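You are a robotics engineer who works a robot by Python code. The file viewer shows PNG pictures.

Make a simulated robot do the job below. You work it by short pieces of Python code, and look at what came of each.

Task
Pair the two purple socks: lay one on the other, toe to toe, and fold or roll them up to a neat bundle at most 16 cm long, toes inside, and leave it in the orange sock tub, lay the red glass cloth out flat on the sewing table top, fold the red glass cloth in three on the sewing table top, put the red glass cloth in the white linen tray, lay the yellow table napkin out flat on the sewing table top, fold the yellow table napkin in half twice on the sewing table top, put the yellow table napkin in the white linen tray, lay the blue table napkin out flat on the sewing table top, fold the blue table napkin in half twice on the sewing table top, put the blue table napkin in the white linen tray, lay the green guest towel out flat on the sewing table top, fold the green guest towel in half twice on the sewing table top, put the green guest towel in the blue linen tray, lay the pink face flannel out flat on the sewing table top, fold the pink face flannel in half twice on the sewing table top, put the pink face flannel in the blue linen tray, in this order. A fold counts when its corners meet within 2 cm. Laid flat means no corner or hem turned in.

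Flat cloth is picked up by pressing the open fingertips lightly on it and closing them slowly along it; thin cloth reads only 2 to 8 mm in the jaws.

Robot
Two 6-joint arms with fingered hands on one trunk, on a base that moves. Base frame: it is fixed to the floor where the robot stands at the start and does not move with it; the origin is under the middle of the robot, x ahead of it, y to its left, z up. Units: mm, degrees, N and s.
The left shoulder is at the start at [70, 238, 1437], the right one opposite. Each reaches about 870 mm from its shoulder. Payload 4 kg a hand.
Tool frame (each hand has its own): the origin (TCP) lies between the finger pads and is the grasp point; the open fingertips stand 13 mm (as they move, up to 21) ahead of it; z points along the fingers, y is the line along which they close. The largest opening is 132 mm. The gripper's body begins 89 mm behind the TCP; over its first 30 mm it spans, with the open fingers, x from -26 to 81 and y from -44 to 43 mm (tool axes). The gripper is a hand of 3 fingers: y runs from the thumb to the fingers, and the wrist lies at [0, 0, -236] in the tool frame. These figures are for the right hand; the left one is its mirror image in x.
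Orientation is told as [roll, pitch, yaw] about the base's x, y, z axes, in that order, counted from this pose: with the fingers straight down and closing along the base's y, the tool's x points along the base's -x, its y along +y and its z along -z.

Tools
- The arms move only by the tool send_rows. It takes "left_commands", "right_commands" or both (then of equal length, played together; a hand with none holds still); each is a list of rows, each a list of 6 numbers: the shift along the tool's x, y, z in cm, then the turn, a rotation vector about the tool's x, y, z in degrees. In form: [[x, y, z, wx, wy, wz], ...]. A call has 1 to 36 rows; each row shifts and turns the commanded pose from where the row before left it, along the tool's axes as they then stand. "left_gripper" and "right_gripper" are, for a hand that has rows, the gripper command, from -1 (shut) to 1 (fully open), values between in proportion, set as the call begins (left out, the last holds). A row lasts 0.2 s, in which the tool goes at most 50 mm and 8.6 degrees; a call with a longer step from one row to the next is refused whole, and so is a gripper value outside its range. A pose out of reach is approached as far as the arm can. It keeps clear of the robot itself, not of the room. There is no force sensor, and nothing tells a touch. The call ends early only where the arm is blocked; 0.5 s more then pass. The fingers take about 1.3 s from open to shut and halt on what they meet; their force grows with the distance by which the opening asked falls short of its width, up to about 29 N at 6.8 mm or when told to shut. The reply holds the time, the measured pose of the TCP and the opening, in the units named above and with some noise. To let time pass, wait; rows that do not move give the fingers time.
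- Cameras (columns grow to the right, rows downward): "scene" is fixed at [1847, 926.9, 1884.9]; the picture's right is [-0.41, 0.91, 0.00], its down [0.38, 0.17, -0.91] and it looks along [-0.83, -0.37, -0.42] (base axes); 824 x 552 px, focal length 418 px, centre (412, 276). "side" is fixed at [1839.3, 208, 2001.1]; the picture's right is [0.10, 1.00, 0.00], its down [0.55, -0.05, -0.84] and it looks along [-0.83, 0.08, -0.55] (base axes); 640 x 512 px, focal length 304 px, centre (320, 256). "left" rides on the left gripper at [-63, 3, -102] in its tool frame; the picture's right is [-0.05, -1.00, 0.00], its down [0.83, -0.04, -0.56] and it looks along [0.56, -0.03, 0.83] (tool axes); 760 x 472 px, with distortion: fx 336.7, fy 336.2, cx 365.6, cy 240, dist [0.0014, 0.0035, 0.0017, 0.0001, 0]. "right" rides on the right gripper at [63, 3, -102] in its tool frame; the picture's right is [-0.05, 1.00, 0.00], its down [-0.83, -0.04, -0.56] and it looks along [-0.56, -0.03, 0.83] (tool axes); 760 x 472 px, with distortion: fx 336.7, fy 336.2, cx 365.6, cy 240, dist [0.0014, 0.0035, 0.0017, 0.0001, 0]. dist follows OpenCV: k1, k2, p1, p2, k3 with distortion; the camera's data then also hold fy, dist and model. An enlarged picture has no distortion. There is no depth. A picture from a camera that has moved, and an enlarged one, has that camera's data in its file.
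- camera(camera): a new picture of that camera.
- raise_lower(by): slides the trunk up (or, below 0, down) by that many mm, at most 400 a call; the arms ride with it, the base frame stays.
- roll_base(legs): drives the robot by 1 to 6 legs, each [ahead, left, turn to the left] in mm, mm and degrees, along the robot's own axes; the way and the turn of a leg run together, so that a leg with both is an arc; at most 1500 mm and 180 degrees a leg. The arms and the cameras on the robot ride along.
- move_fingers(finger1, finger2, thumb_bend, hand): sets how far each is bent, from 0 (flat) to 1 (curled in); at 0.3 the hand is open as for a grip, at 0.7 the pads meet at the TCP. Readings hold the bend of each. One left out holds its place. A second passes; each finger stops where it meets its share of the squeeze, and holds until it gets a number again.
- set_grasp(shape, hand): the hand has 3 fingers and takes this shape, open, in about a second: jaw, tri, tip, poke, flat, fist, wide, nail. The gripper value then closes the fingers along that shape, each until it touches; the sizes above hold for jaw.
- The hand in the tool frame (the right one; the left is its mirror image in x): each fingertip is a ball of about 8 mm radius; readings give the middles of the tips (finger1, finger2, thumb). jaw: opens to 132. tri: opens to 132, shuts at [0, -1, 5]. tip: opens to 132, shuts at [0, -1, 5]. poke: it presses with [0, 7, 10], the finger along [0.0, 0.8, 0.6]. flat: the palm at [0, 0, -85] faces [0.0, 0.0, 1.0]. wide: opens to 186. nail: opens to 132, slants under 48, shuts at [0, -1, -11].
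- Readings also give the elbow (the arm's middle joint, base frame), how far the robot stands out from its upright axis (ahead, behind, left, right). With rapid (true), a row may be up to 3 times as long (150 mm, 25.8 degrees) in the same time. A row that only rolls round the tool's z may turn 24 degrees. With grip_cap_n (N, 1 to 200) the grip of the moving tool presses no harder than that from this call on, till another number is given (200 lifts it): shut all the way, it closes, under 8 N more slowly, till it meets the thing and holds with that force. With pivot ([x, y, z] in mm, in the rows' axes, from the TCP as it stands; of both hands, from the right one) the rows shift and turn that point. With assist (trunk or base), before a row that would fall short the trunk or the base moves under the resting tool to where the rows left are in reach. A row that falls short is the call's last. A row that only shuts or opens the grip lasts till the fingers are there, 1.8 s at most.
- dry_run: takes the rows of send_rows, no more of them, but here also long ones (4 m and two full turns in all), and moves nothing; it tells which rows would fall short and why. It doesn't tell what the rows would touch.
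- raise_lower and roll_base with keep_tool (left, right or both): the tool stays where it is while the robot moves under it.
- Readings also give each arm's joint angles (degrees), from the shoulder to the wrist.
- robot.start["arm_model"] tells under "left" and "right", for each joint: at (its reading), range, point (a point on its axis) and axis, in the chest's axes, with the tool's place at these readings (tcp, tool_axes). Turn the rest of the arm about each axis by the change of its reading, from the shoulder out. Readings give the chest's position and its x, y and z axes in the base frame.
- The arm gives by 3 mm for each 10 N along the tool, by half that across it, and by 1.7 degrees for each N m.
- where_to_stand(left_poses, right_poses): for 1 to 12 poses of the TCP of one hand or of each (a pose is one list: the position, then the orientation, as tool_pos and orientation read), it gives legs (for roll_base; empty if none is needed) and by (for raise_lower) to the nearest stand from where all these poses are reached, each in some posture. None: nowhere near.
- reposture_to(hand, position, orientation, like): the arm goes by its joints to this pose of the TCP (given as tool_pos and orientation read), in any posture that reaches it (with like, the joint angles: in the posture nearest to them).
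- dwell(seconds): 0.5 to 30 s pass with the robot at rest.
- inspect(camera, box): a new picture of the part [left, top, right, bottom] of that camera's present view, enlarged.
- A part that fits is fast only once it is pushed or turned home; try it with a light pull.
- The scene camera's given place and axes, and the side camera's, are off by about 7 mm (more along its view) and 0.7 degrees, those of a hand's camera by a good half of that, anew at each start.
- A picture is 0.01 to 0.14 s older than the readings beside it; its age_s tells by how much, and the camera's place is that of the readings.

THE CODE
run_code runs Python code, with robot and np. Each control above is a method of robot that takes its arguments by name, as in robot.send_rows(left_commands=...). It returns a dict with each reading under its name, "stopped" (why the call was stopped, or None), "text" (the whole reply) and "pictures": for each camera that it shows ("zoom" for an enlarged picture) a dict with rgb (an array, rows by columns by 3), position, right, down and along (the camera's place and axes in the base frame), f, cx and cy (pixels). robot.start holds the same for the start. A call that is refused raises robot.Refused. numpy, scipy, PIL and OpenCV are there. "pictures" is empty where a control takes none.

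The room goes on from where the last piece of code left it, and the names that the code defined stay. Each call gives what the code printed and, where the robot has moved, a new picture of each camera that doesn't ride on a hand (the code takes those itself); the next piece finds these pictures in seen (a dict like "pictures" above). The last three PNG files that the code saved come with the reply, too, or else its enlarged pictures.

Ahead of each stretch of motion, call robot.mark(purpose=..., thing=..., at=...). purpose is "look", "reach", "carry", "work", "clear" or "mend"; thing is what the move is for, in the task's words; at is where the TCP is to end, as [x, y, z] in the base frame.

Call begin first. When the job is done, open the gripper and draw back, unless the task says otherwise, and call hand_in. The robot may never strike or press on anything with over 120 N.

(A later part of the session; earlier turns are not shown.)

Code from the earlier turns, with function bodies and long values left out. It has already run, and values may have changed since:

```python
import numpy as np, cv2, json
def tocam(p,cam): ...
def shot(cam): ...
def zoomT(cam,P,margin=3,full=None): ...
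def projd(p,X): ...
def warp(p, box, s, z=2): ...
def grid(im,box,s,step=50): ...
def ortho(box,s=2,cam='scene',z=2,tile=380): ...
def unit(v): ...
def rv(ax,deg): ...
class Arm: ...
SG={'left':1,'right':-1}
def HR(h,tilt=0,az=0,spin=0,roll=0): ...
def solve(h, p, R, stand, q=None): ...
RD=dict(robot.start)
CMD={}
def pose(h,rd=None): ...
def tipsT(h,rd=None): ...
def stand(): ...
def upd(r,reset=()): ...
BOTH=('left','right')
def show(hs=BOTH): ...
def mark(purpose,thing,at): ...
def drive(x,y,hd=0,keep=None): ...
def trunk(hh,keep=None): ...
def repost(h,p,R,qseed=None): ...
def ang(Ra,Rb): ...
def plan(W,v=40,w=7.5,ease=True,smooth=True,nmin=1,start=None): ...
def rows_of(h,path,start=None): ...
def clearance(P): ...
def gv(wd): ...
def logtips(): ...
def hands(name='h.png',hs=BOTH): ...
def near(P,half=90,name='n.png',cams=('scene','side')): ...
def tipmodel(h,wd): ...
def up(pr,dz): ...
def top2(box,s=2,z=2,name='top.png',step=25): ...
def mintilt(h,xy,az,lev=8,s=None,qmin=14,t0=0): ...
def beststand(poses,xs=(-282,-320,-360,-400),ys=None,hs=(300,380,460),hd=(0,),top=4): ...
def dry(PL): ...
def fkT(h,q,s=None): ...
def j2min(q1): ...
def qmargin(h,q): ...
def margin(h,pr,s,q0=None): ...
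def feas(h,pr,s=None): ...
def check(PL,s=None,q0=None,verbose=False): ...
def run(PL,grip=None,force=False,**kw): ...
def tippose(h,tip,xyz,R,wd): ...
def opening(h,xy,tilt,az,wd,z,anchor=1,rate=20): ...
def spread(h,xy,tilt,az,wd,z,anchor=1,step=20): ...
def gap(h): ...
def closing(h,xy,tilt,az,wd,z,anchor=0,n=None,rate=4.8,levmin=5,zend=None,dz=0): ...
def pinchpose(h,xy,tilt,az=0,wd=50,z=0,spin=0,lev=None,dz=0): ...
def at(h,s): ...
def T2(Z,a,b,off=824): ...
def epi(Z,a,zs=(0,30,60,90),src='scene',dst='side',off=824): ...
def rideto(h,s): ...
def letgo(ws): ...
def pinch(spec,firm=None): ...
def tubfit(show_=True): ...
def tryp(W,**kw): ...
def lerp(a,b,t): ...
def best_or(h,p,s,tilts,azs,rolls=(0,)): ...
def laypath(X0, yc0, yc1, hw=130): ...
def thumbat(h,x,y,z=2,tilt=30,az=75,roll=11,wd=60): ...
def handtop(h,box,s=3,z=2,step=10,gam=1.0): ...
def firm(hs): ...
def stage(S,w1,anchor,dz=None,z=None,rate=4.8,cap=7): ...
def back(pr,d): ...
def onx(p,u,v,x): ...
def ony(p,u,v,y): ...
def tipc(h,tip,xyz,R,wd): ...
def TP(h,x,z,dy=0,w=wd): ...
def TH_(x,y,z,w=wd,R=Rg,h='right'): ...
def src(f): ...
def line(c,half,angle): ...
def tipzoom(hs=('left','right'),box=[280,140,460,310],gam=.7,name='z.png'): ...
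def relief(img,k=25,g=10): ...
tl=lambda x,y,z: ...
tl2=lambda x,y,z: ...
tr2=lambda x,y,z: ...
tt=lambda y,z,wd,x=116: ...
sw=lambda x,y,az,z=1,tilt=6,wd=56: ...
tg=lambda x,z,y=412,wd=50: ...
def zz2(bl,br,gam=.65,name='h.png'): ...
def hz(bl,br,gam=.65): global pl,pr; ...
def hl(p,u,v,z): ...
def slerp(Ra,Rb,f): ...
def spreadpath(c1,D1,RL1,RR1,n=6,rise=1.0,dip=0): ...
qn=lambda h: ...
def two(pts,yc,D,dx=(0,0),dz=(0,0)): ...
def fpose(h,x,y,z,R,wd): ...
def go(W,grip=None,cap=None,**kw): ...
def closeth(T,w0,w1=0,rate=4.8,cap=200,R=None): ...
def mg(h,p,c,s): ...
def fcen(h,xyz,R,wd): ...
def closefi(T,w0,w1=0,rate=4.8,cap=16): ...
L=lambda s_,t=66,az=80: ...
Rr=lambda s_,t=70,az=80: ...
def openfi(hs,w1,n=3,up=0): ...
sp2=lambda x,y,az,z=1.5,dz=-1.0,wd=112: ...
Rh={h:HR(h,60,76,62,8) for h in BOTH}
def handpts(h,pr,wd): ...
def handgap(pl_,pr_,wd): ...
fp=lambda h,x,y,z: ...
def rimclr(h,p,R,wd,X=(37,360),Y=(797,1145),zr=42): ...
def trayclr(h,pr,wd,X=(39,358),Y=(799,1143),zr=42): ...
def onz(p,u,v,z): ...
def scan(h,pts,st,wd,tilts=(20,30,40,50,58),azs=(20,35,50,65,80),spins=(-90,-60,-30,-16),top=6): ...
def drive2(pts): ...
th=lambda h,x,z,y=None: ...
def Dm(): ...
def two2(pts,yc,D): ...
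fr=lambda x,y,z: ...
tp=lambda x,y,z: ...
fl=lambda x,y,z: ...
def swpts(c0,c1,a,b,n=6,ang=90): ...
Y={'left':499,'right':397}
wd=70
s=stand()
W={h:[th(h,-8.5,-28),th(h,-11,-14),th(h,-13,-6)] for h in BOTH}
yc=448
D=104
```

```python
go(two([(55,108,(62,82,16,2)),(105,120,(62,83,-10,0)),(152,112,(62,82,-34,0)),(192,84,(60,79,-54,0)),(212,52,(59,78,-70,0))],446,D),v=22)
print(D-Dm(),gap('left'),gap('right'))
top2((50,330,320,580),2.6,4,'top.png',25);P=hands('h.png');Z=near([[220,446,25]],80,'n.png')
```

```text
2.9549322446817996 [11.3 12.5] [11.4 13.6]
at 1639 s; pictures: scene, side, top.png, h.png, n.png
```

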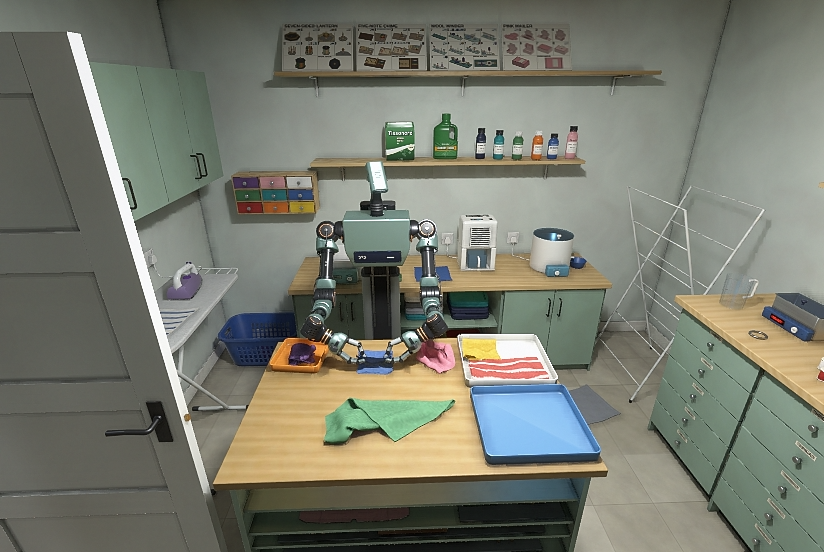

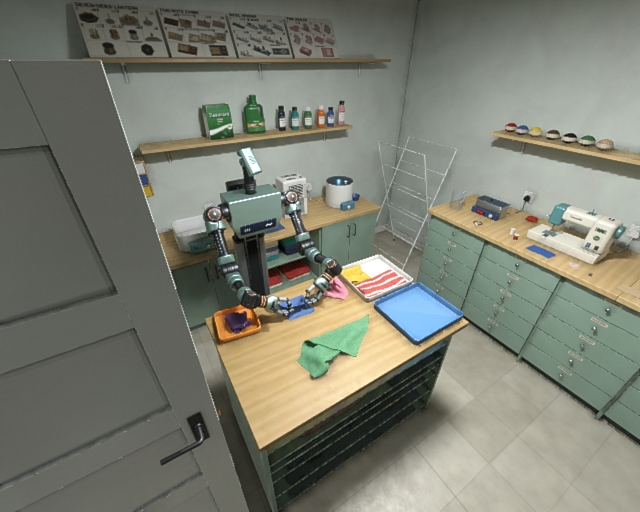

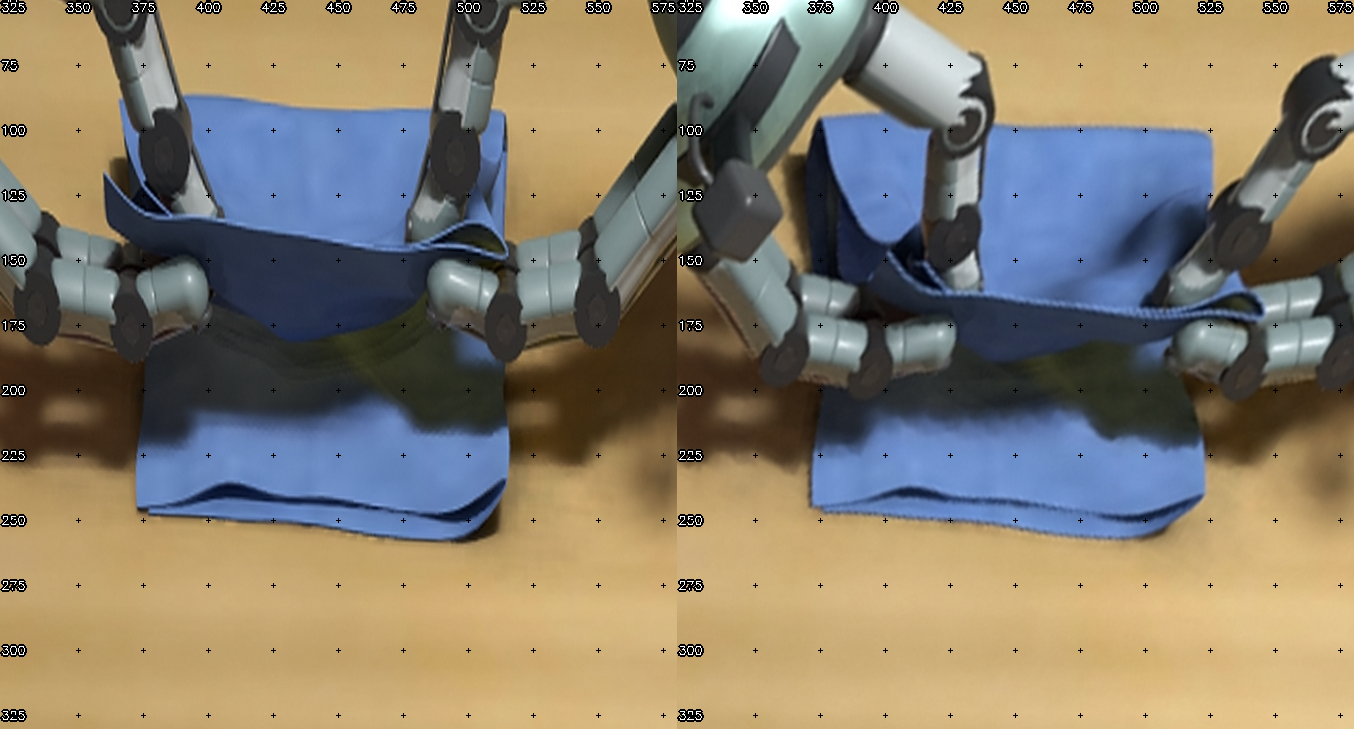

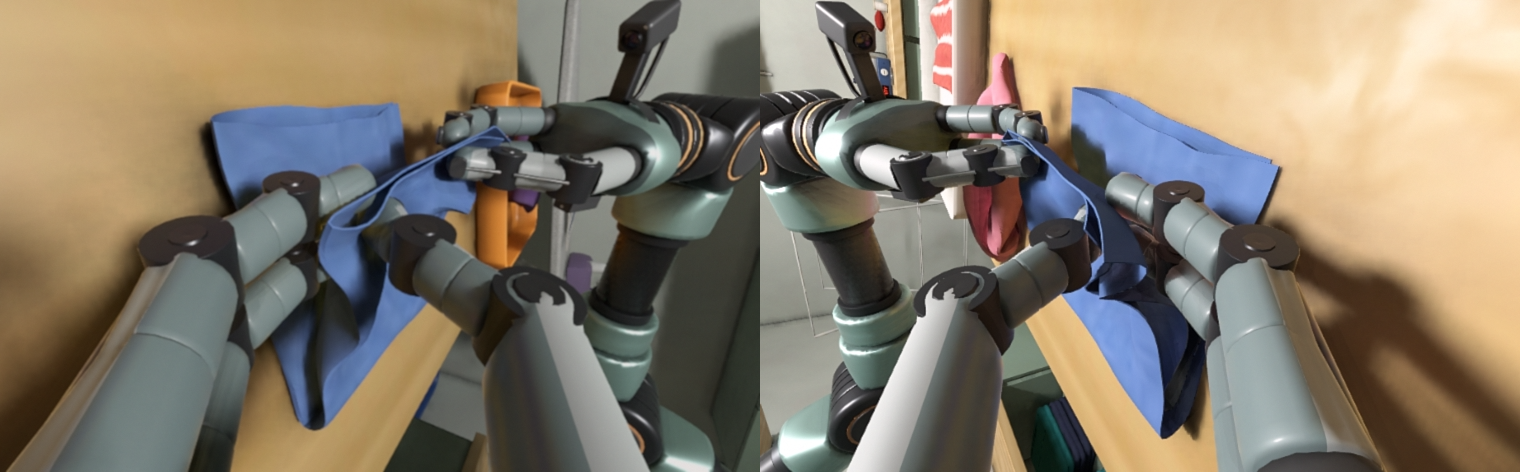

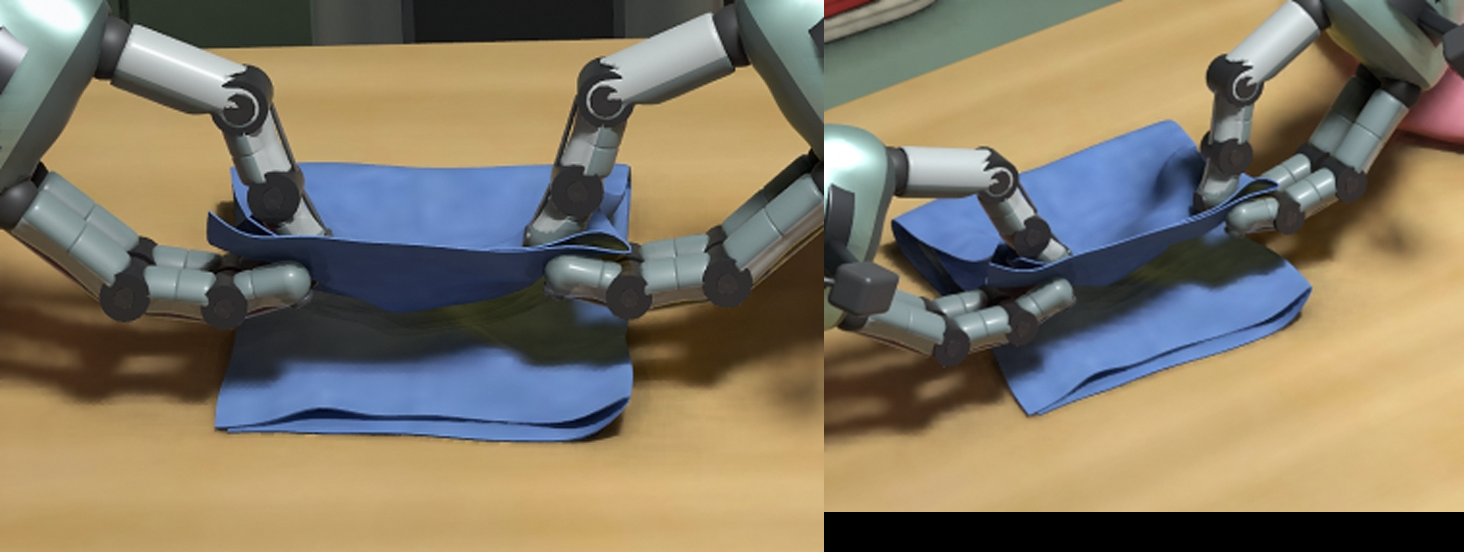

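```python
go(two([(217,38,(58,77,-78,0)),(219,28,(58,76,-82,0))],447,102,dx=(2,-1)),v=10)
mark('clear','blue table napkin',[225,447,90])
openfi(BOTH,28,up=2)
W={}
for h in BOTH:
    p,R=CMD[h];s=SG[h]
    W[h]=[(p+[2,s*18,0],R),(p+[5,s*40,5],R),(p+[5,s*58,60],HR(h,56,78,-60,0))]
go(W,v=15)
upd(robot.dwell(seconds=.8),BOTH)
top2((50,330,320,580),2.6,6,'top.png',25);P=hands('h.png');Z=near([[200,446,10]],70,'n.png')
```

```text
at 1644 s; pictures: scene, side, top.png, h.png, n.png
```

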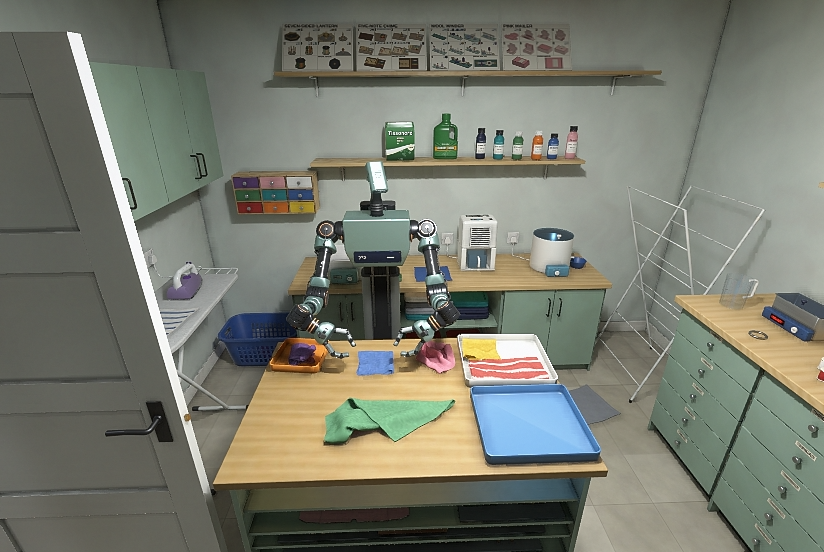

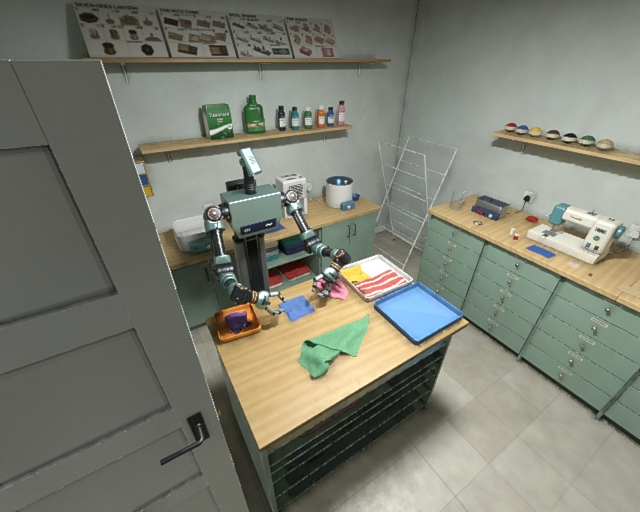

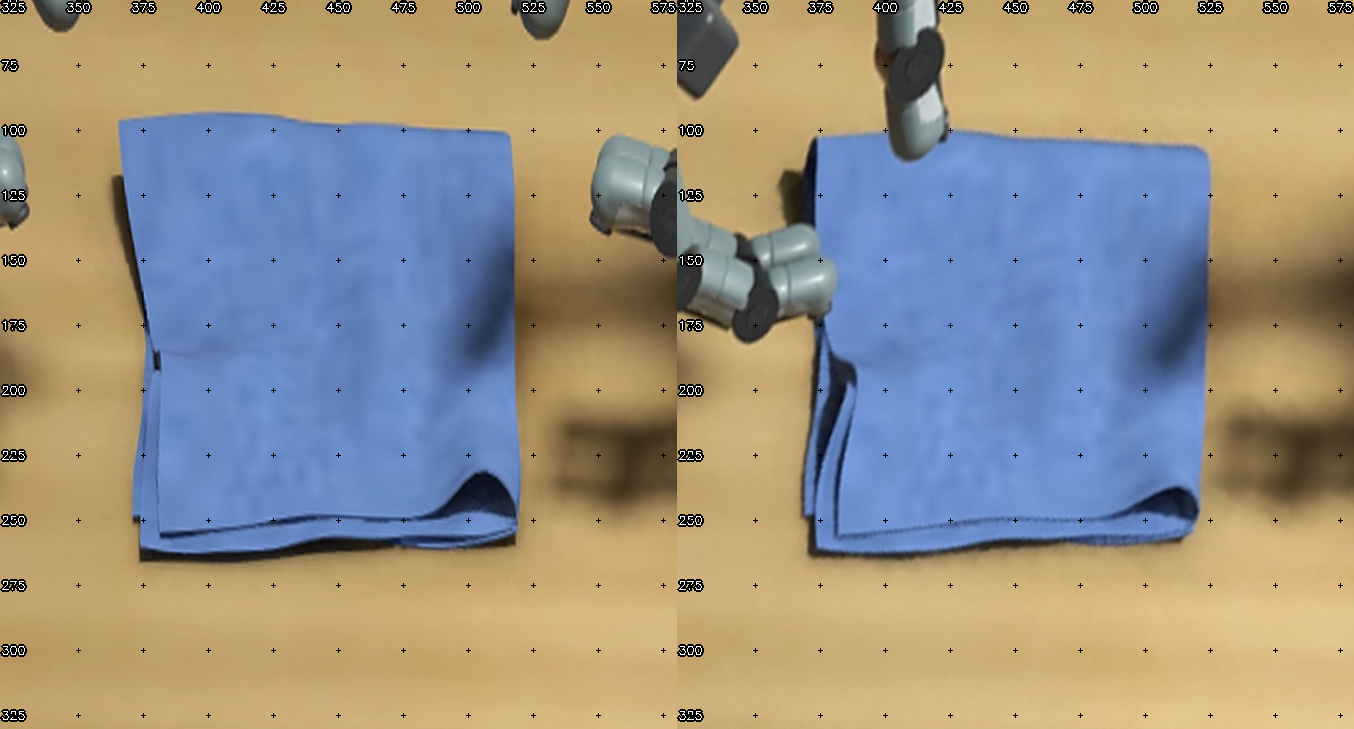

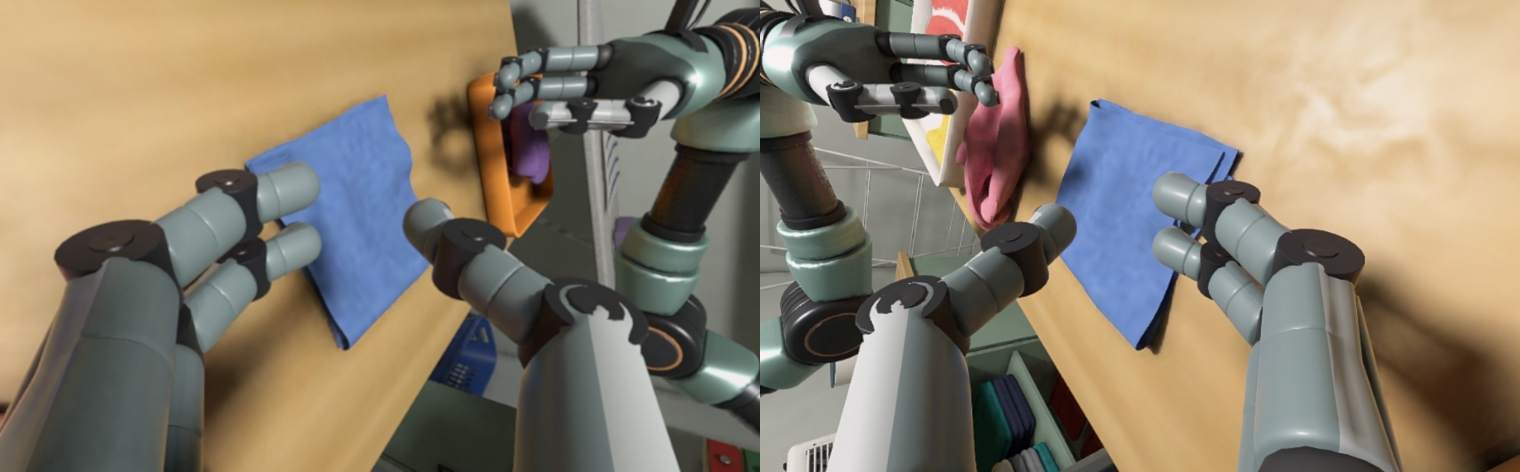

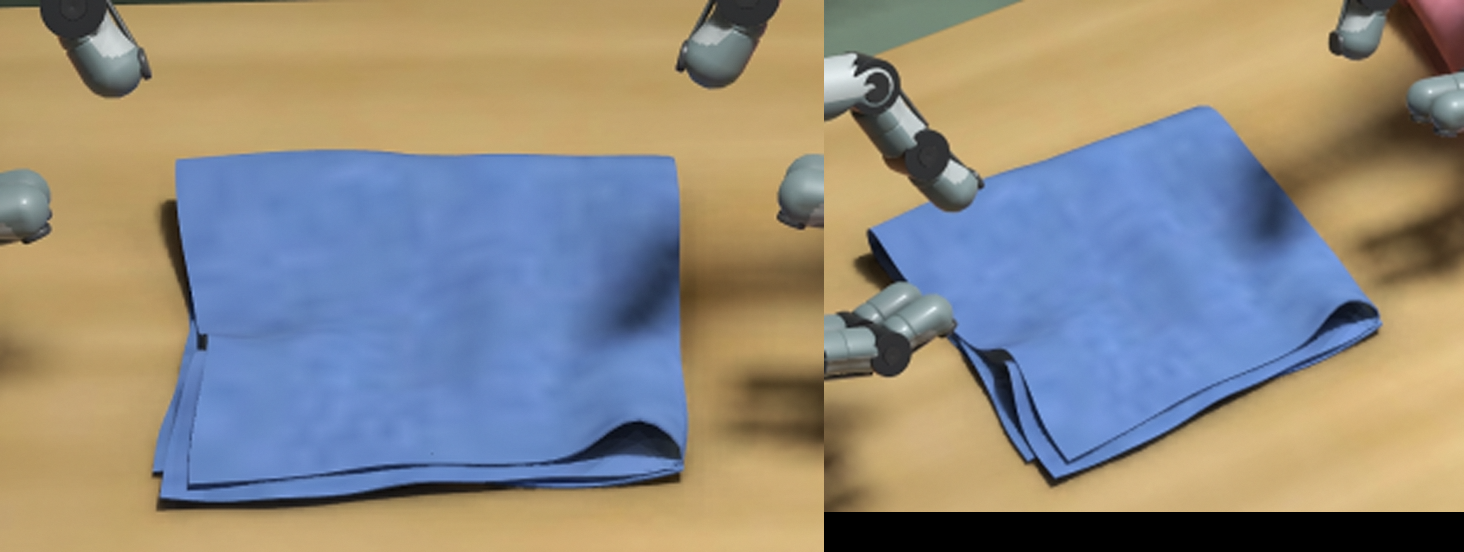

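```python
RL=HR('left',62,85,-16,0);RR=HR('right',62,85,-16,0)
mark('reach','blue table napkin',fl(163,490,0)[0])
go({'left':[(CMD['left'][0]+[-35,-35,-5],slerp(CMD['left'][1],RL,.6)),fl(163,492,30),fl(163,490,0.3)],'right':[(CMD['right'][0]+[-35,35,-5],slerp(CMD['right'][1],RR,.6)),fr(158,400,30),fr(158,402,0.3)]},grip={h:20 for h in BOTH},v=18)
print(tipsT('left')[1].round(1),tipsT('right')[1].round(1))
mark('carry','blue table napkin',fl(16,492,0)[0])
go({'left':[fl(15,492,0.3)],'right':[fr(16,404,0.3)]},v=16)
go({'left':[fl(15,492,22),fl(-5,500,52)],'right':[fr(16,404,22),fr(-5,396,52)]},v=18)
top2((-50,230,320,580),2.6,6,'top.png',25);P=hands('h.png');Z=near([[60,446,10]],70,'n.png')
```

```text
[160.9 490.1   8.9] [156.1 402.2  11.1]
at 1651 s; pictures: scene, side, top.png, h.png, n.png
```

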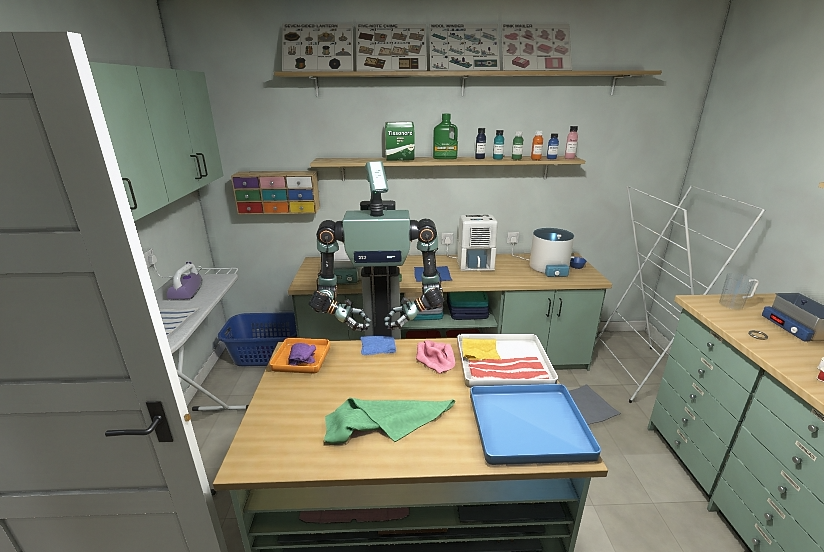

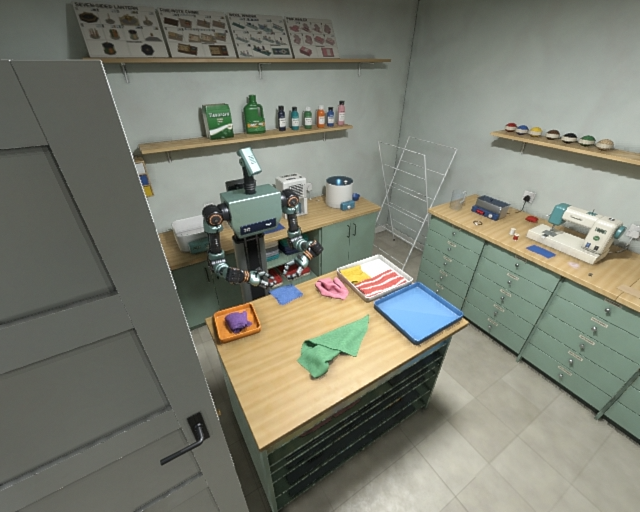

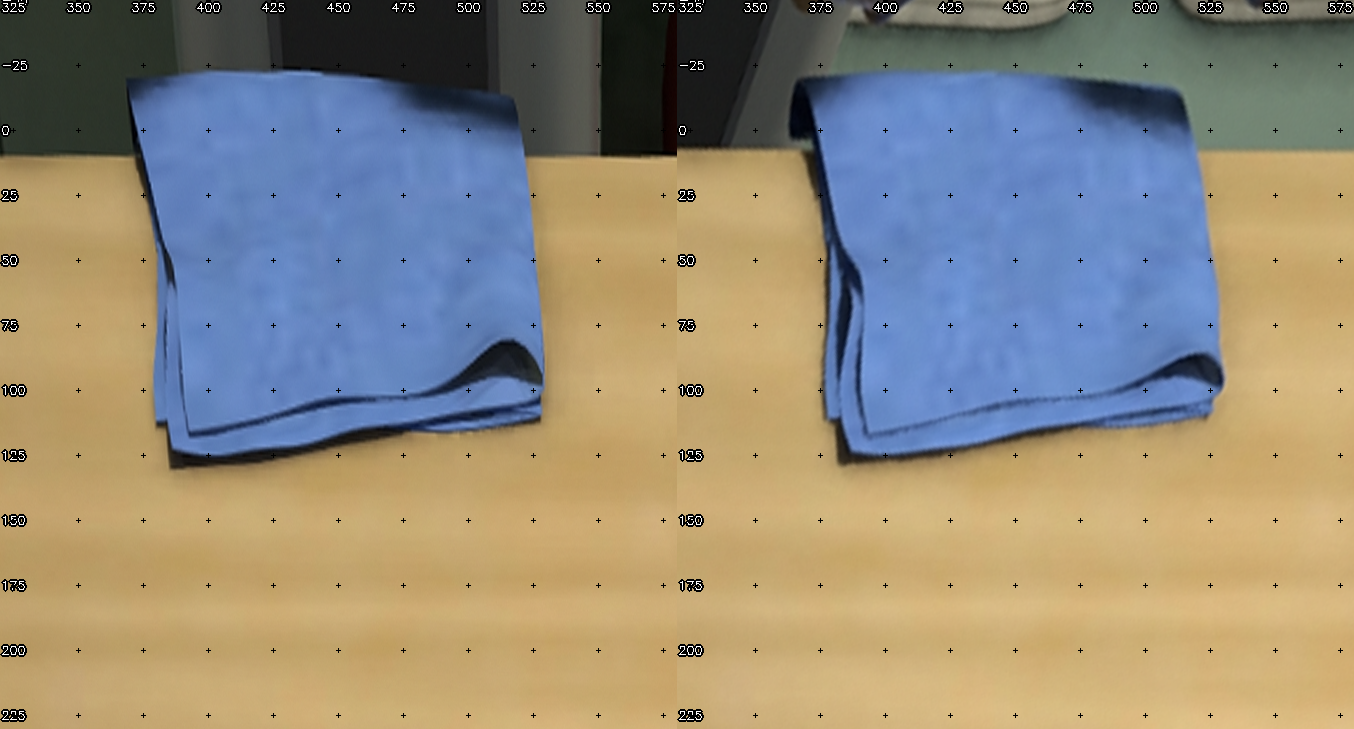

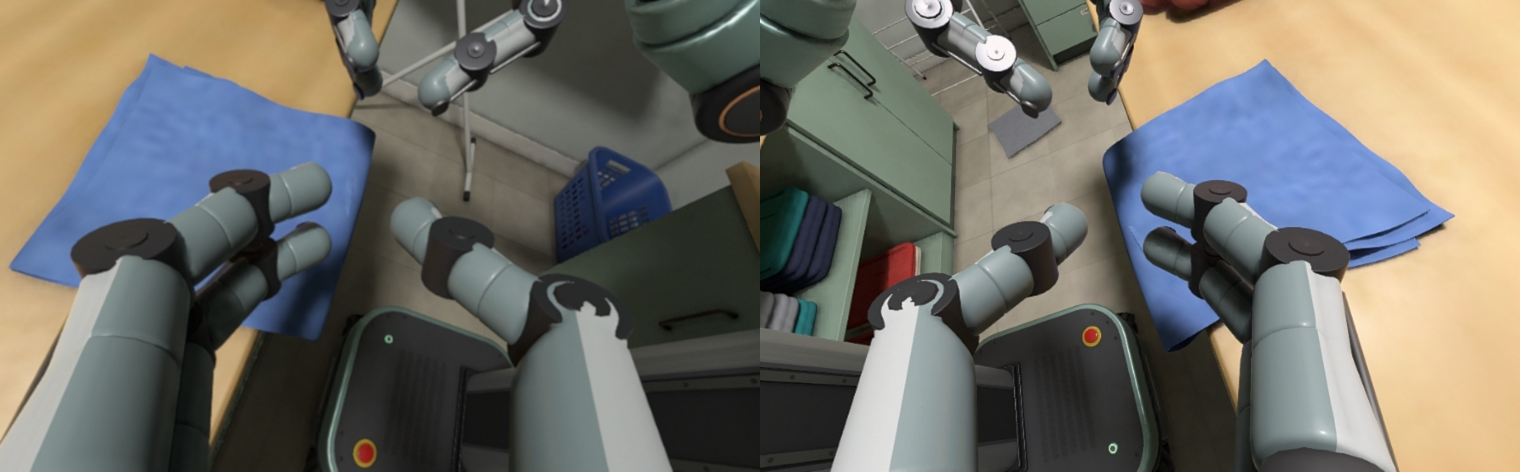

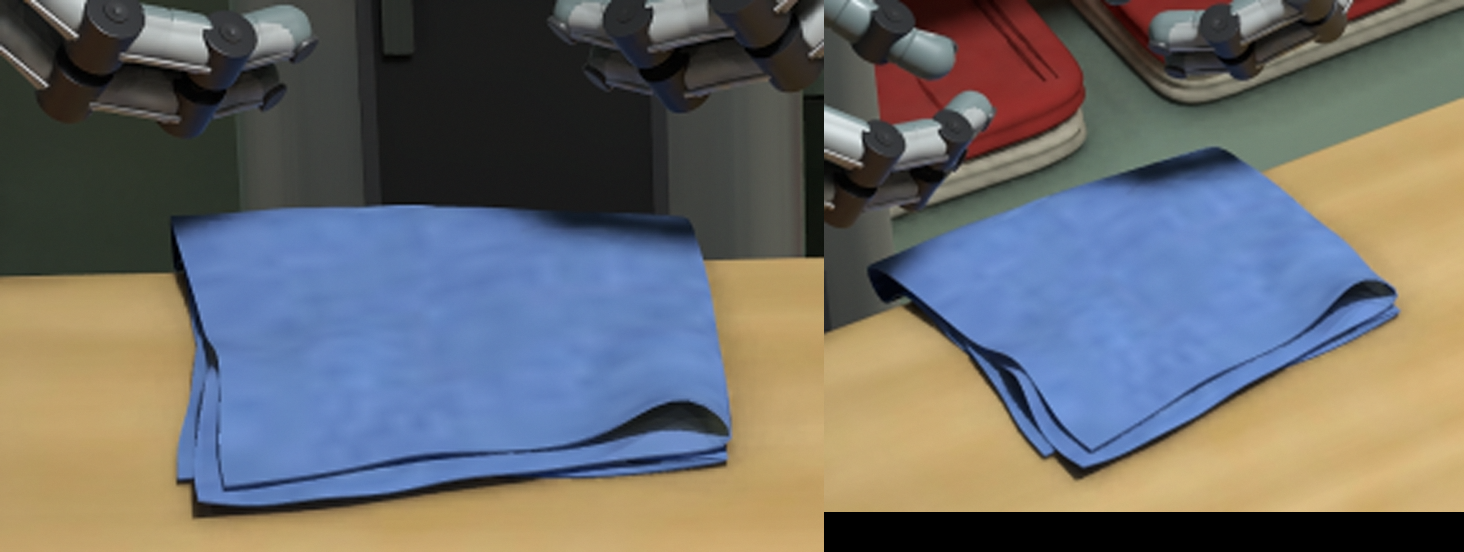

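```python
Y={'left':499,'right':396};wd=76
mark('reach','blue table napkin',[-12,499,4])
W={h:[(CMD[h][0]+[-24,SG[h]*6,4],slerp(CMD[h][1],Rh[h],.35)),th(h,-76,10),th(h,-70,-10),th(h,-62,-32),th(h,-44,-50),th(h,-22,-52),th(h,-9,-45)] for h in BOTH}
go(W,grip={h:wd for h in BOTH},v=22)
go({h:[th(h,-9,-28),th(h,-12,-15),th(h,-15,-7)] for h in BOTH},v=11)
closeth({h:[-15,Y[h],-5] for h in BOTH},wd,cap=16)
yc=447.5;D=105
mark('carry','blue table napkin',[190,1052,56])
go(two([(-8,36,(60,76,56,8)),(14,80,(62,80,38,4))],yc,D),v=16);print(gap('left'),gap('right'))
assert min(gap('left').max(),gap('right').max())>9
go(two([(55,130,(62,82,18,0)),(95,200,(63,84,4,0))],yc,D),v=22)
upd(robot.dwell(seconds=.5),BOTH)
P=hands('h.png');Z=near([[95,yc,140]],90,'n.png')
S=shot('scene');print([onz(S,u,v,-849) for u,v in ((568,390),(588,385),(620,414),(592,423))])
print(RD.keys())
```

```text
{'left': array([15. , 19.1]), 'right': array([14.7, 20.2])}
[15.  16.5] [15.3 16.8]
[array([-636. , 1692.2, -849. ]), array([-682.1, 1850.9, -849. ]), array([-394.3, 1933.2, -849. ]), array([-325.1, 1722.8, -849. ])]
dict_keys(['stopped', 'text', 'clock', 'left_tool_pos', 'left_orientation', 'left_width', 'left_shape', 'left_bend', 'left_fingertips', 'left_joint angles', 'left_elbow', 'right_tool_pos', 'right_orientation', 'right_width', 'right_shape', 'right_bend', 'right_fingertips', 'right_joint angles', 'right_elbow', 'trunk travel left (down, up)', 'robot x, y, heading', 'stands out', 'chest position', 'chest axes', 'pictures', 'arm_model', "left joints allow a turn about the tool's z of", "right joints allow a turn about the tool's z of", 'left hand out of reach, approached as far as the arm can', 'stopped in row 8 (left hand)'])
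at 1666 s; pictures: scene, side, h.png, n.png
```

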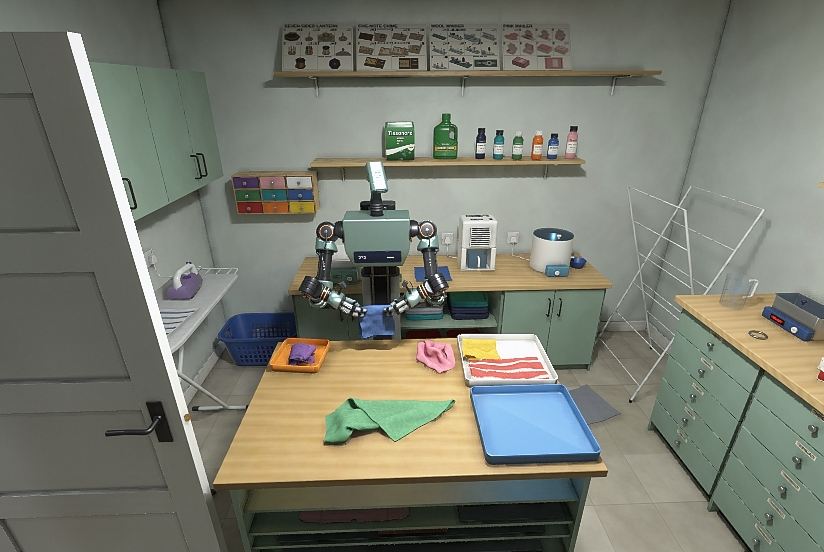

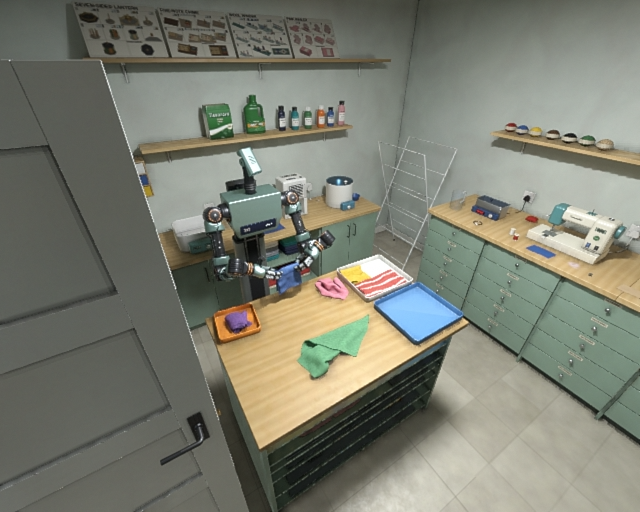

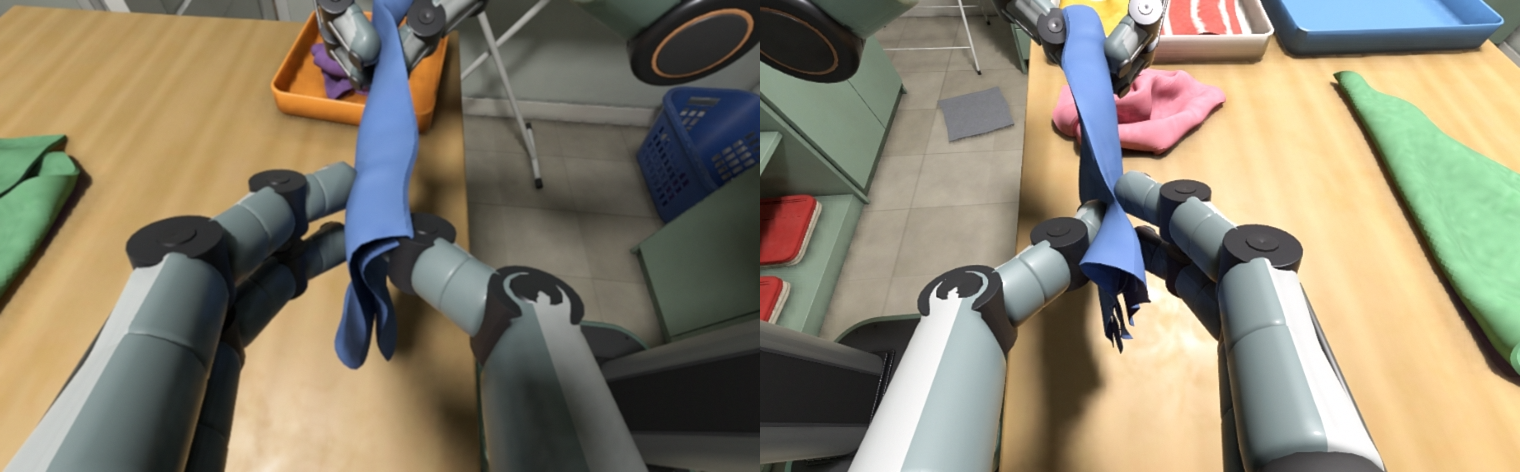

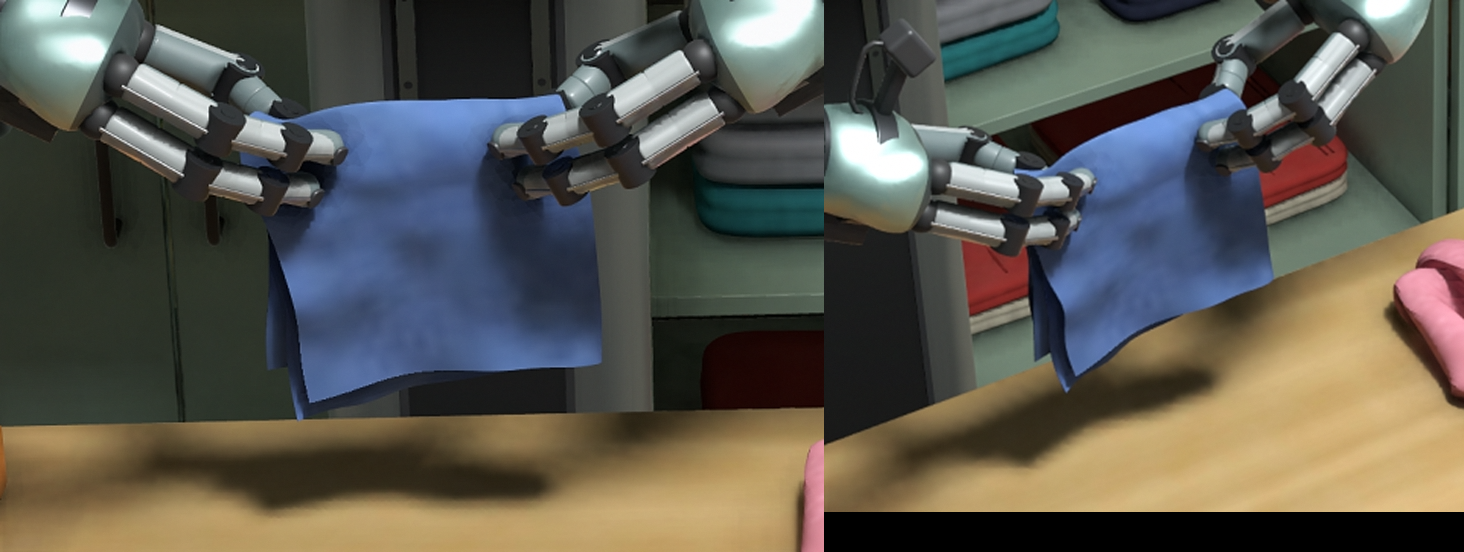

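```python
print(T2(Z,(301,418),(1067,392)),T2(Z,(310,402),(1072,374)),T2(Z,(267,369),(1036,362)),T2(Z,(601,362),(1272,280)))
assert min(tipsT(h)[:,2].min() for h in BOTH)>150
drive(-425,1050,0)
for h in BOTH: CMD[h]=pose(h)
show(BOTH)
Z=near([[110,1050,90]],130,'n.png');P=hands('h.png')
for tilt in (62,56):
  for spin in (-30,-45):
    for z in (52,60):
        print(tilt,spin,z,[trayclr('left',(np.array([185,1100,z]),HR('left',tilt,80,spin,0)),w) for w in (0,26)],mg('right',[185,996,z],(tilt,80,spin,0),stand()),mg('left',[185,1100,z],(tilt,80,spin,0),stand()))
```

```text
(array([103.1, 387.2,  65.3]), [0.8, 0.8]) (array([100.7, 392. ,  73.6]), [0.3, 0.3]) (array([ 96.2, 372.5,  88.6]), [0.2, 0.2]) (array([ 98.6, 526.1,  88.1]), [1.6, 1.6])
left tcp [  67.8 1106.5  201.4] err [0. 0. 0.] ang 0.0 w 0.0 tipz [201.4 179.8 191.1] q [  22.    5.  110.   71. -102.   38.]
right tcp [  70.8 1003.1  201.1] err [0. 0. 0.] ang 0.0 w 0.2 tipz [201.5 179.8 189.8] q [  22.    6.  110.   72. -102.   37.]
stand [-426.6 1047.5    0.9  402.2] t 1669.5
62 -30 52 [(-9.5, 26.6), (-10.0, 22.2)] 29 29
62 -30 60 [(-3.8, 34.6), (-6.8, 30.2)] 28 28
62 -45 52 [(-10.0, 23.5), (-10.0, 17.6)] 29 29
62 -45 60 [(-8.3, 31.5), (-10.0, 25.6)] 28 28
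56 -30 52 [(-8.0, 28.2), (-10.0, 22.8)] 26 26
56 -30 60 [(-0.0, 36.2), (-5.3, 30.8)] 26 25
56 -45 52 [(-10.0, 25.8), (-9.1, 20.4)] 26 26
56 -45 60 [(-4.2, 33.8), (-9.1, 28.4)] 26 25
at 1671 s; pictures: scene, side, n.png, h.png
```

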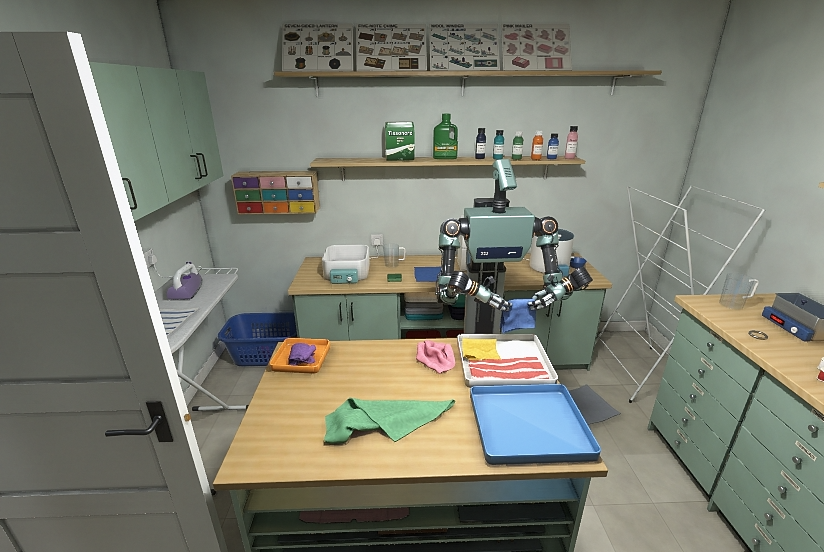

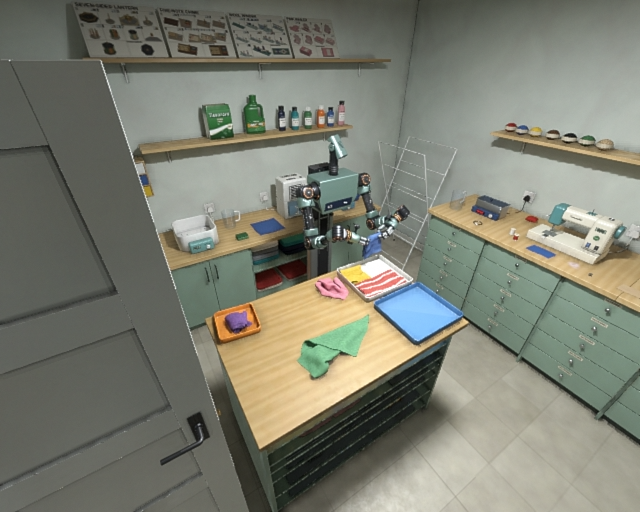

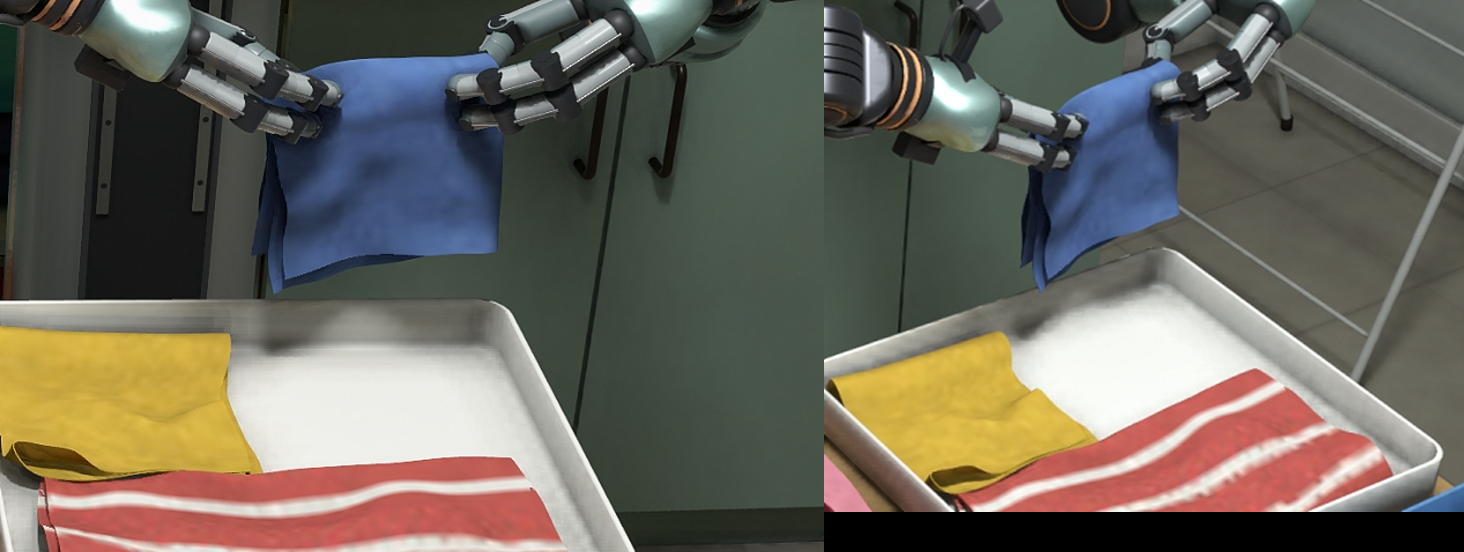

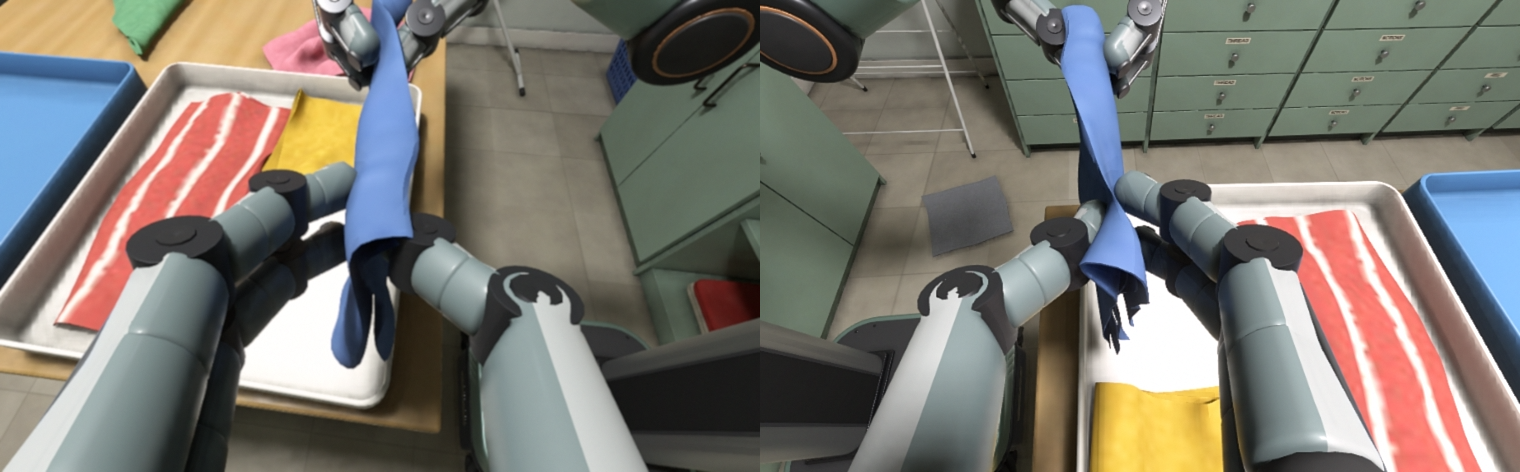

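```python
yc=1048;D=104
pts=[(68,156,(62,84,0,0)),(78,138,(61,83,-2,0)),(104,122,(59,82,-10,0)),(142,98,(56,81,-22,0)),(174,76,(54,80,-32,0)),(190,65,(53,80,-36,0))]
W=two(pts,yc,D);print([trayclr('left',w,16) for w in W['left']],trayclr('left',W['left'][-1],28))
go(W,v=18)
upd(robot.dwell(seconds=.5),BOTH)
Z=near([[130,1045,30]],100,'n.png');P=hands('h.png')
```

```text
[(97.6, 134.0), (80.3, 115.6), (62.5, 97.9), (34.8, 72.0), (11.4, 48.9), (0.2, 37.7)] (-2.0, 34.9)
at 1675 s; pictures: scene, side, n.png, h.png
```

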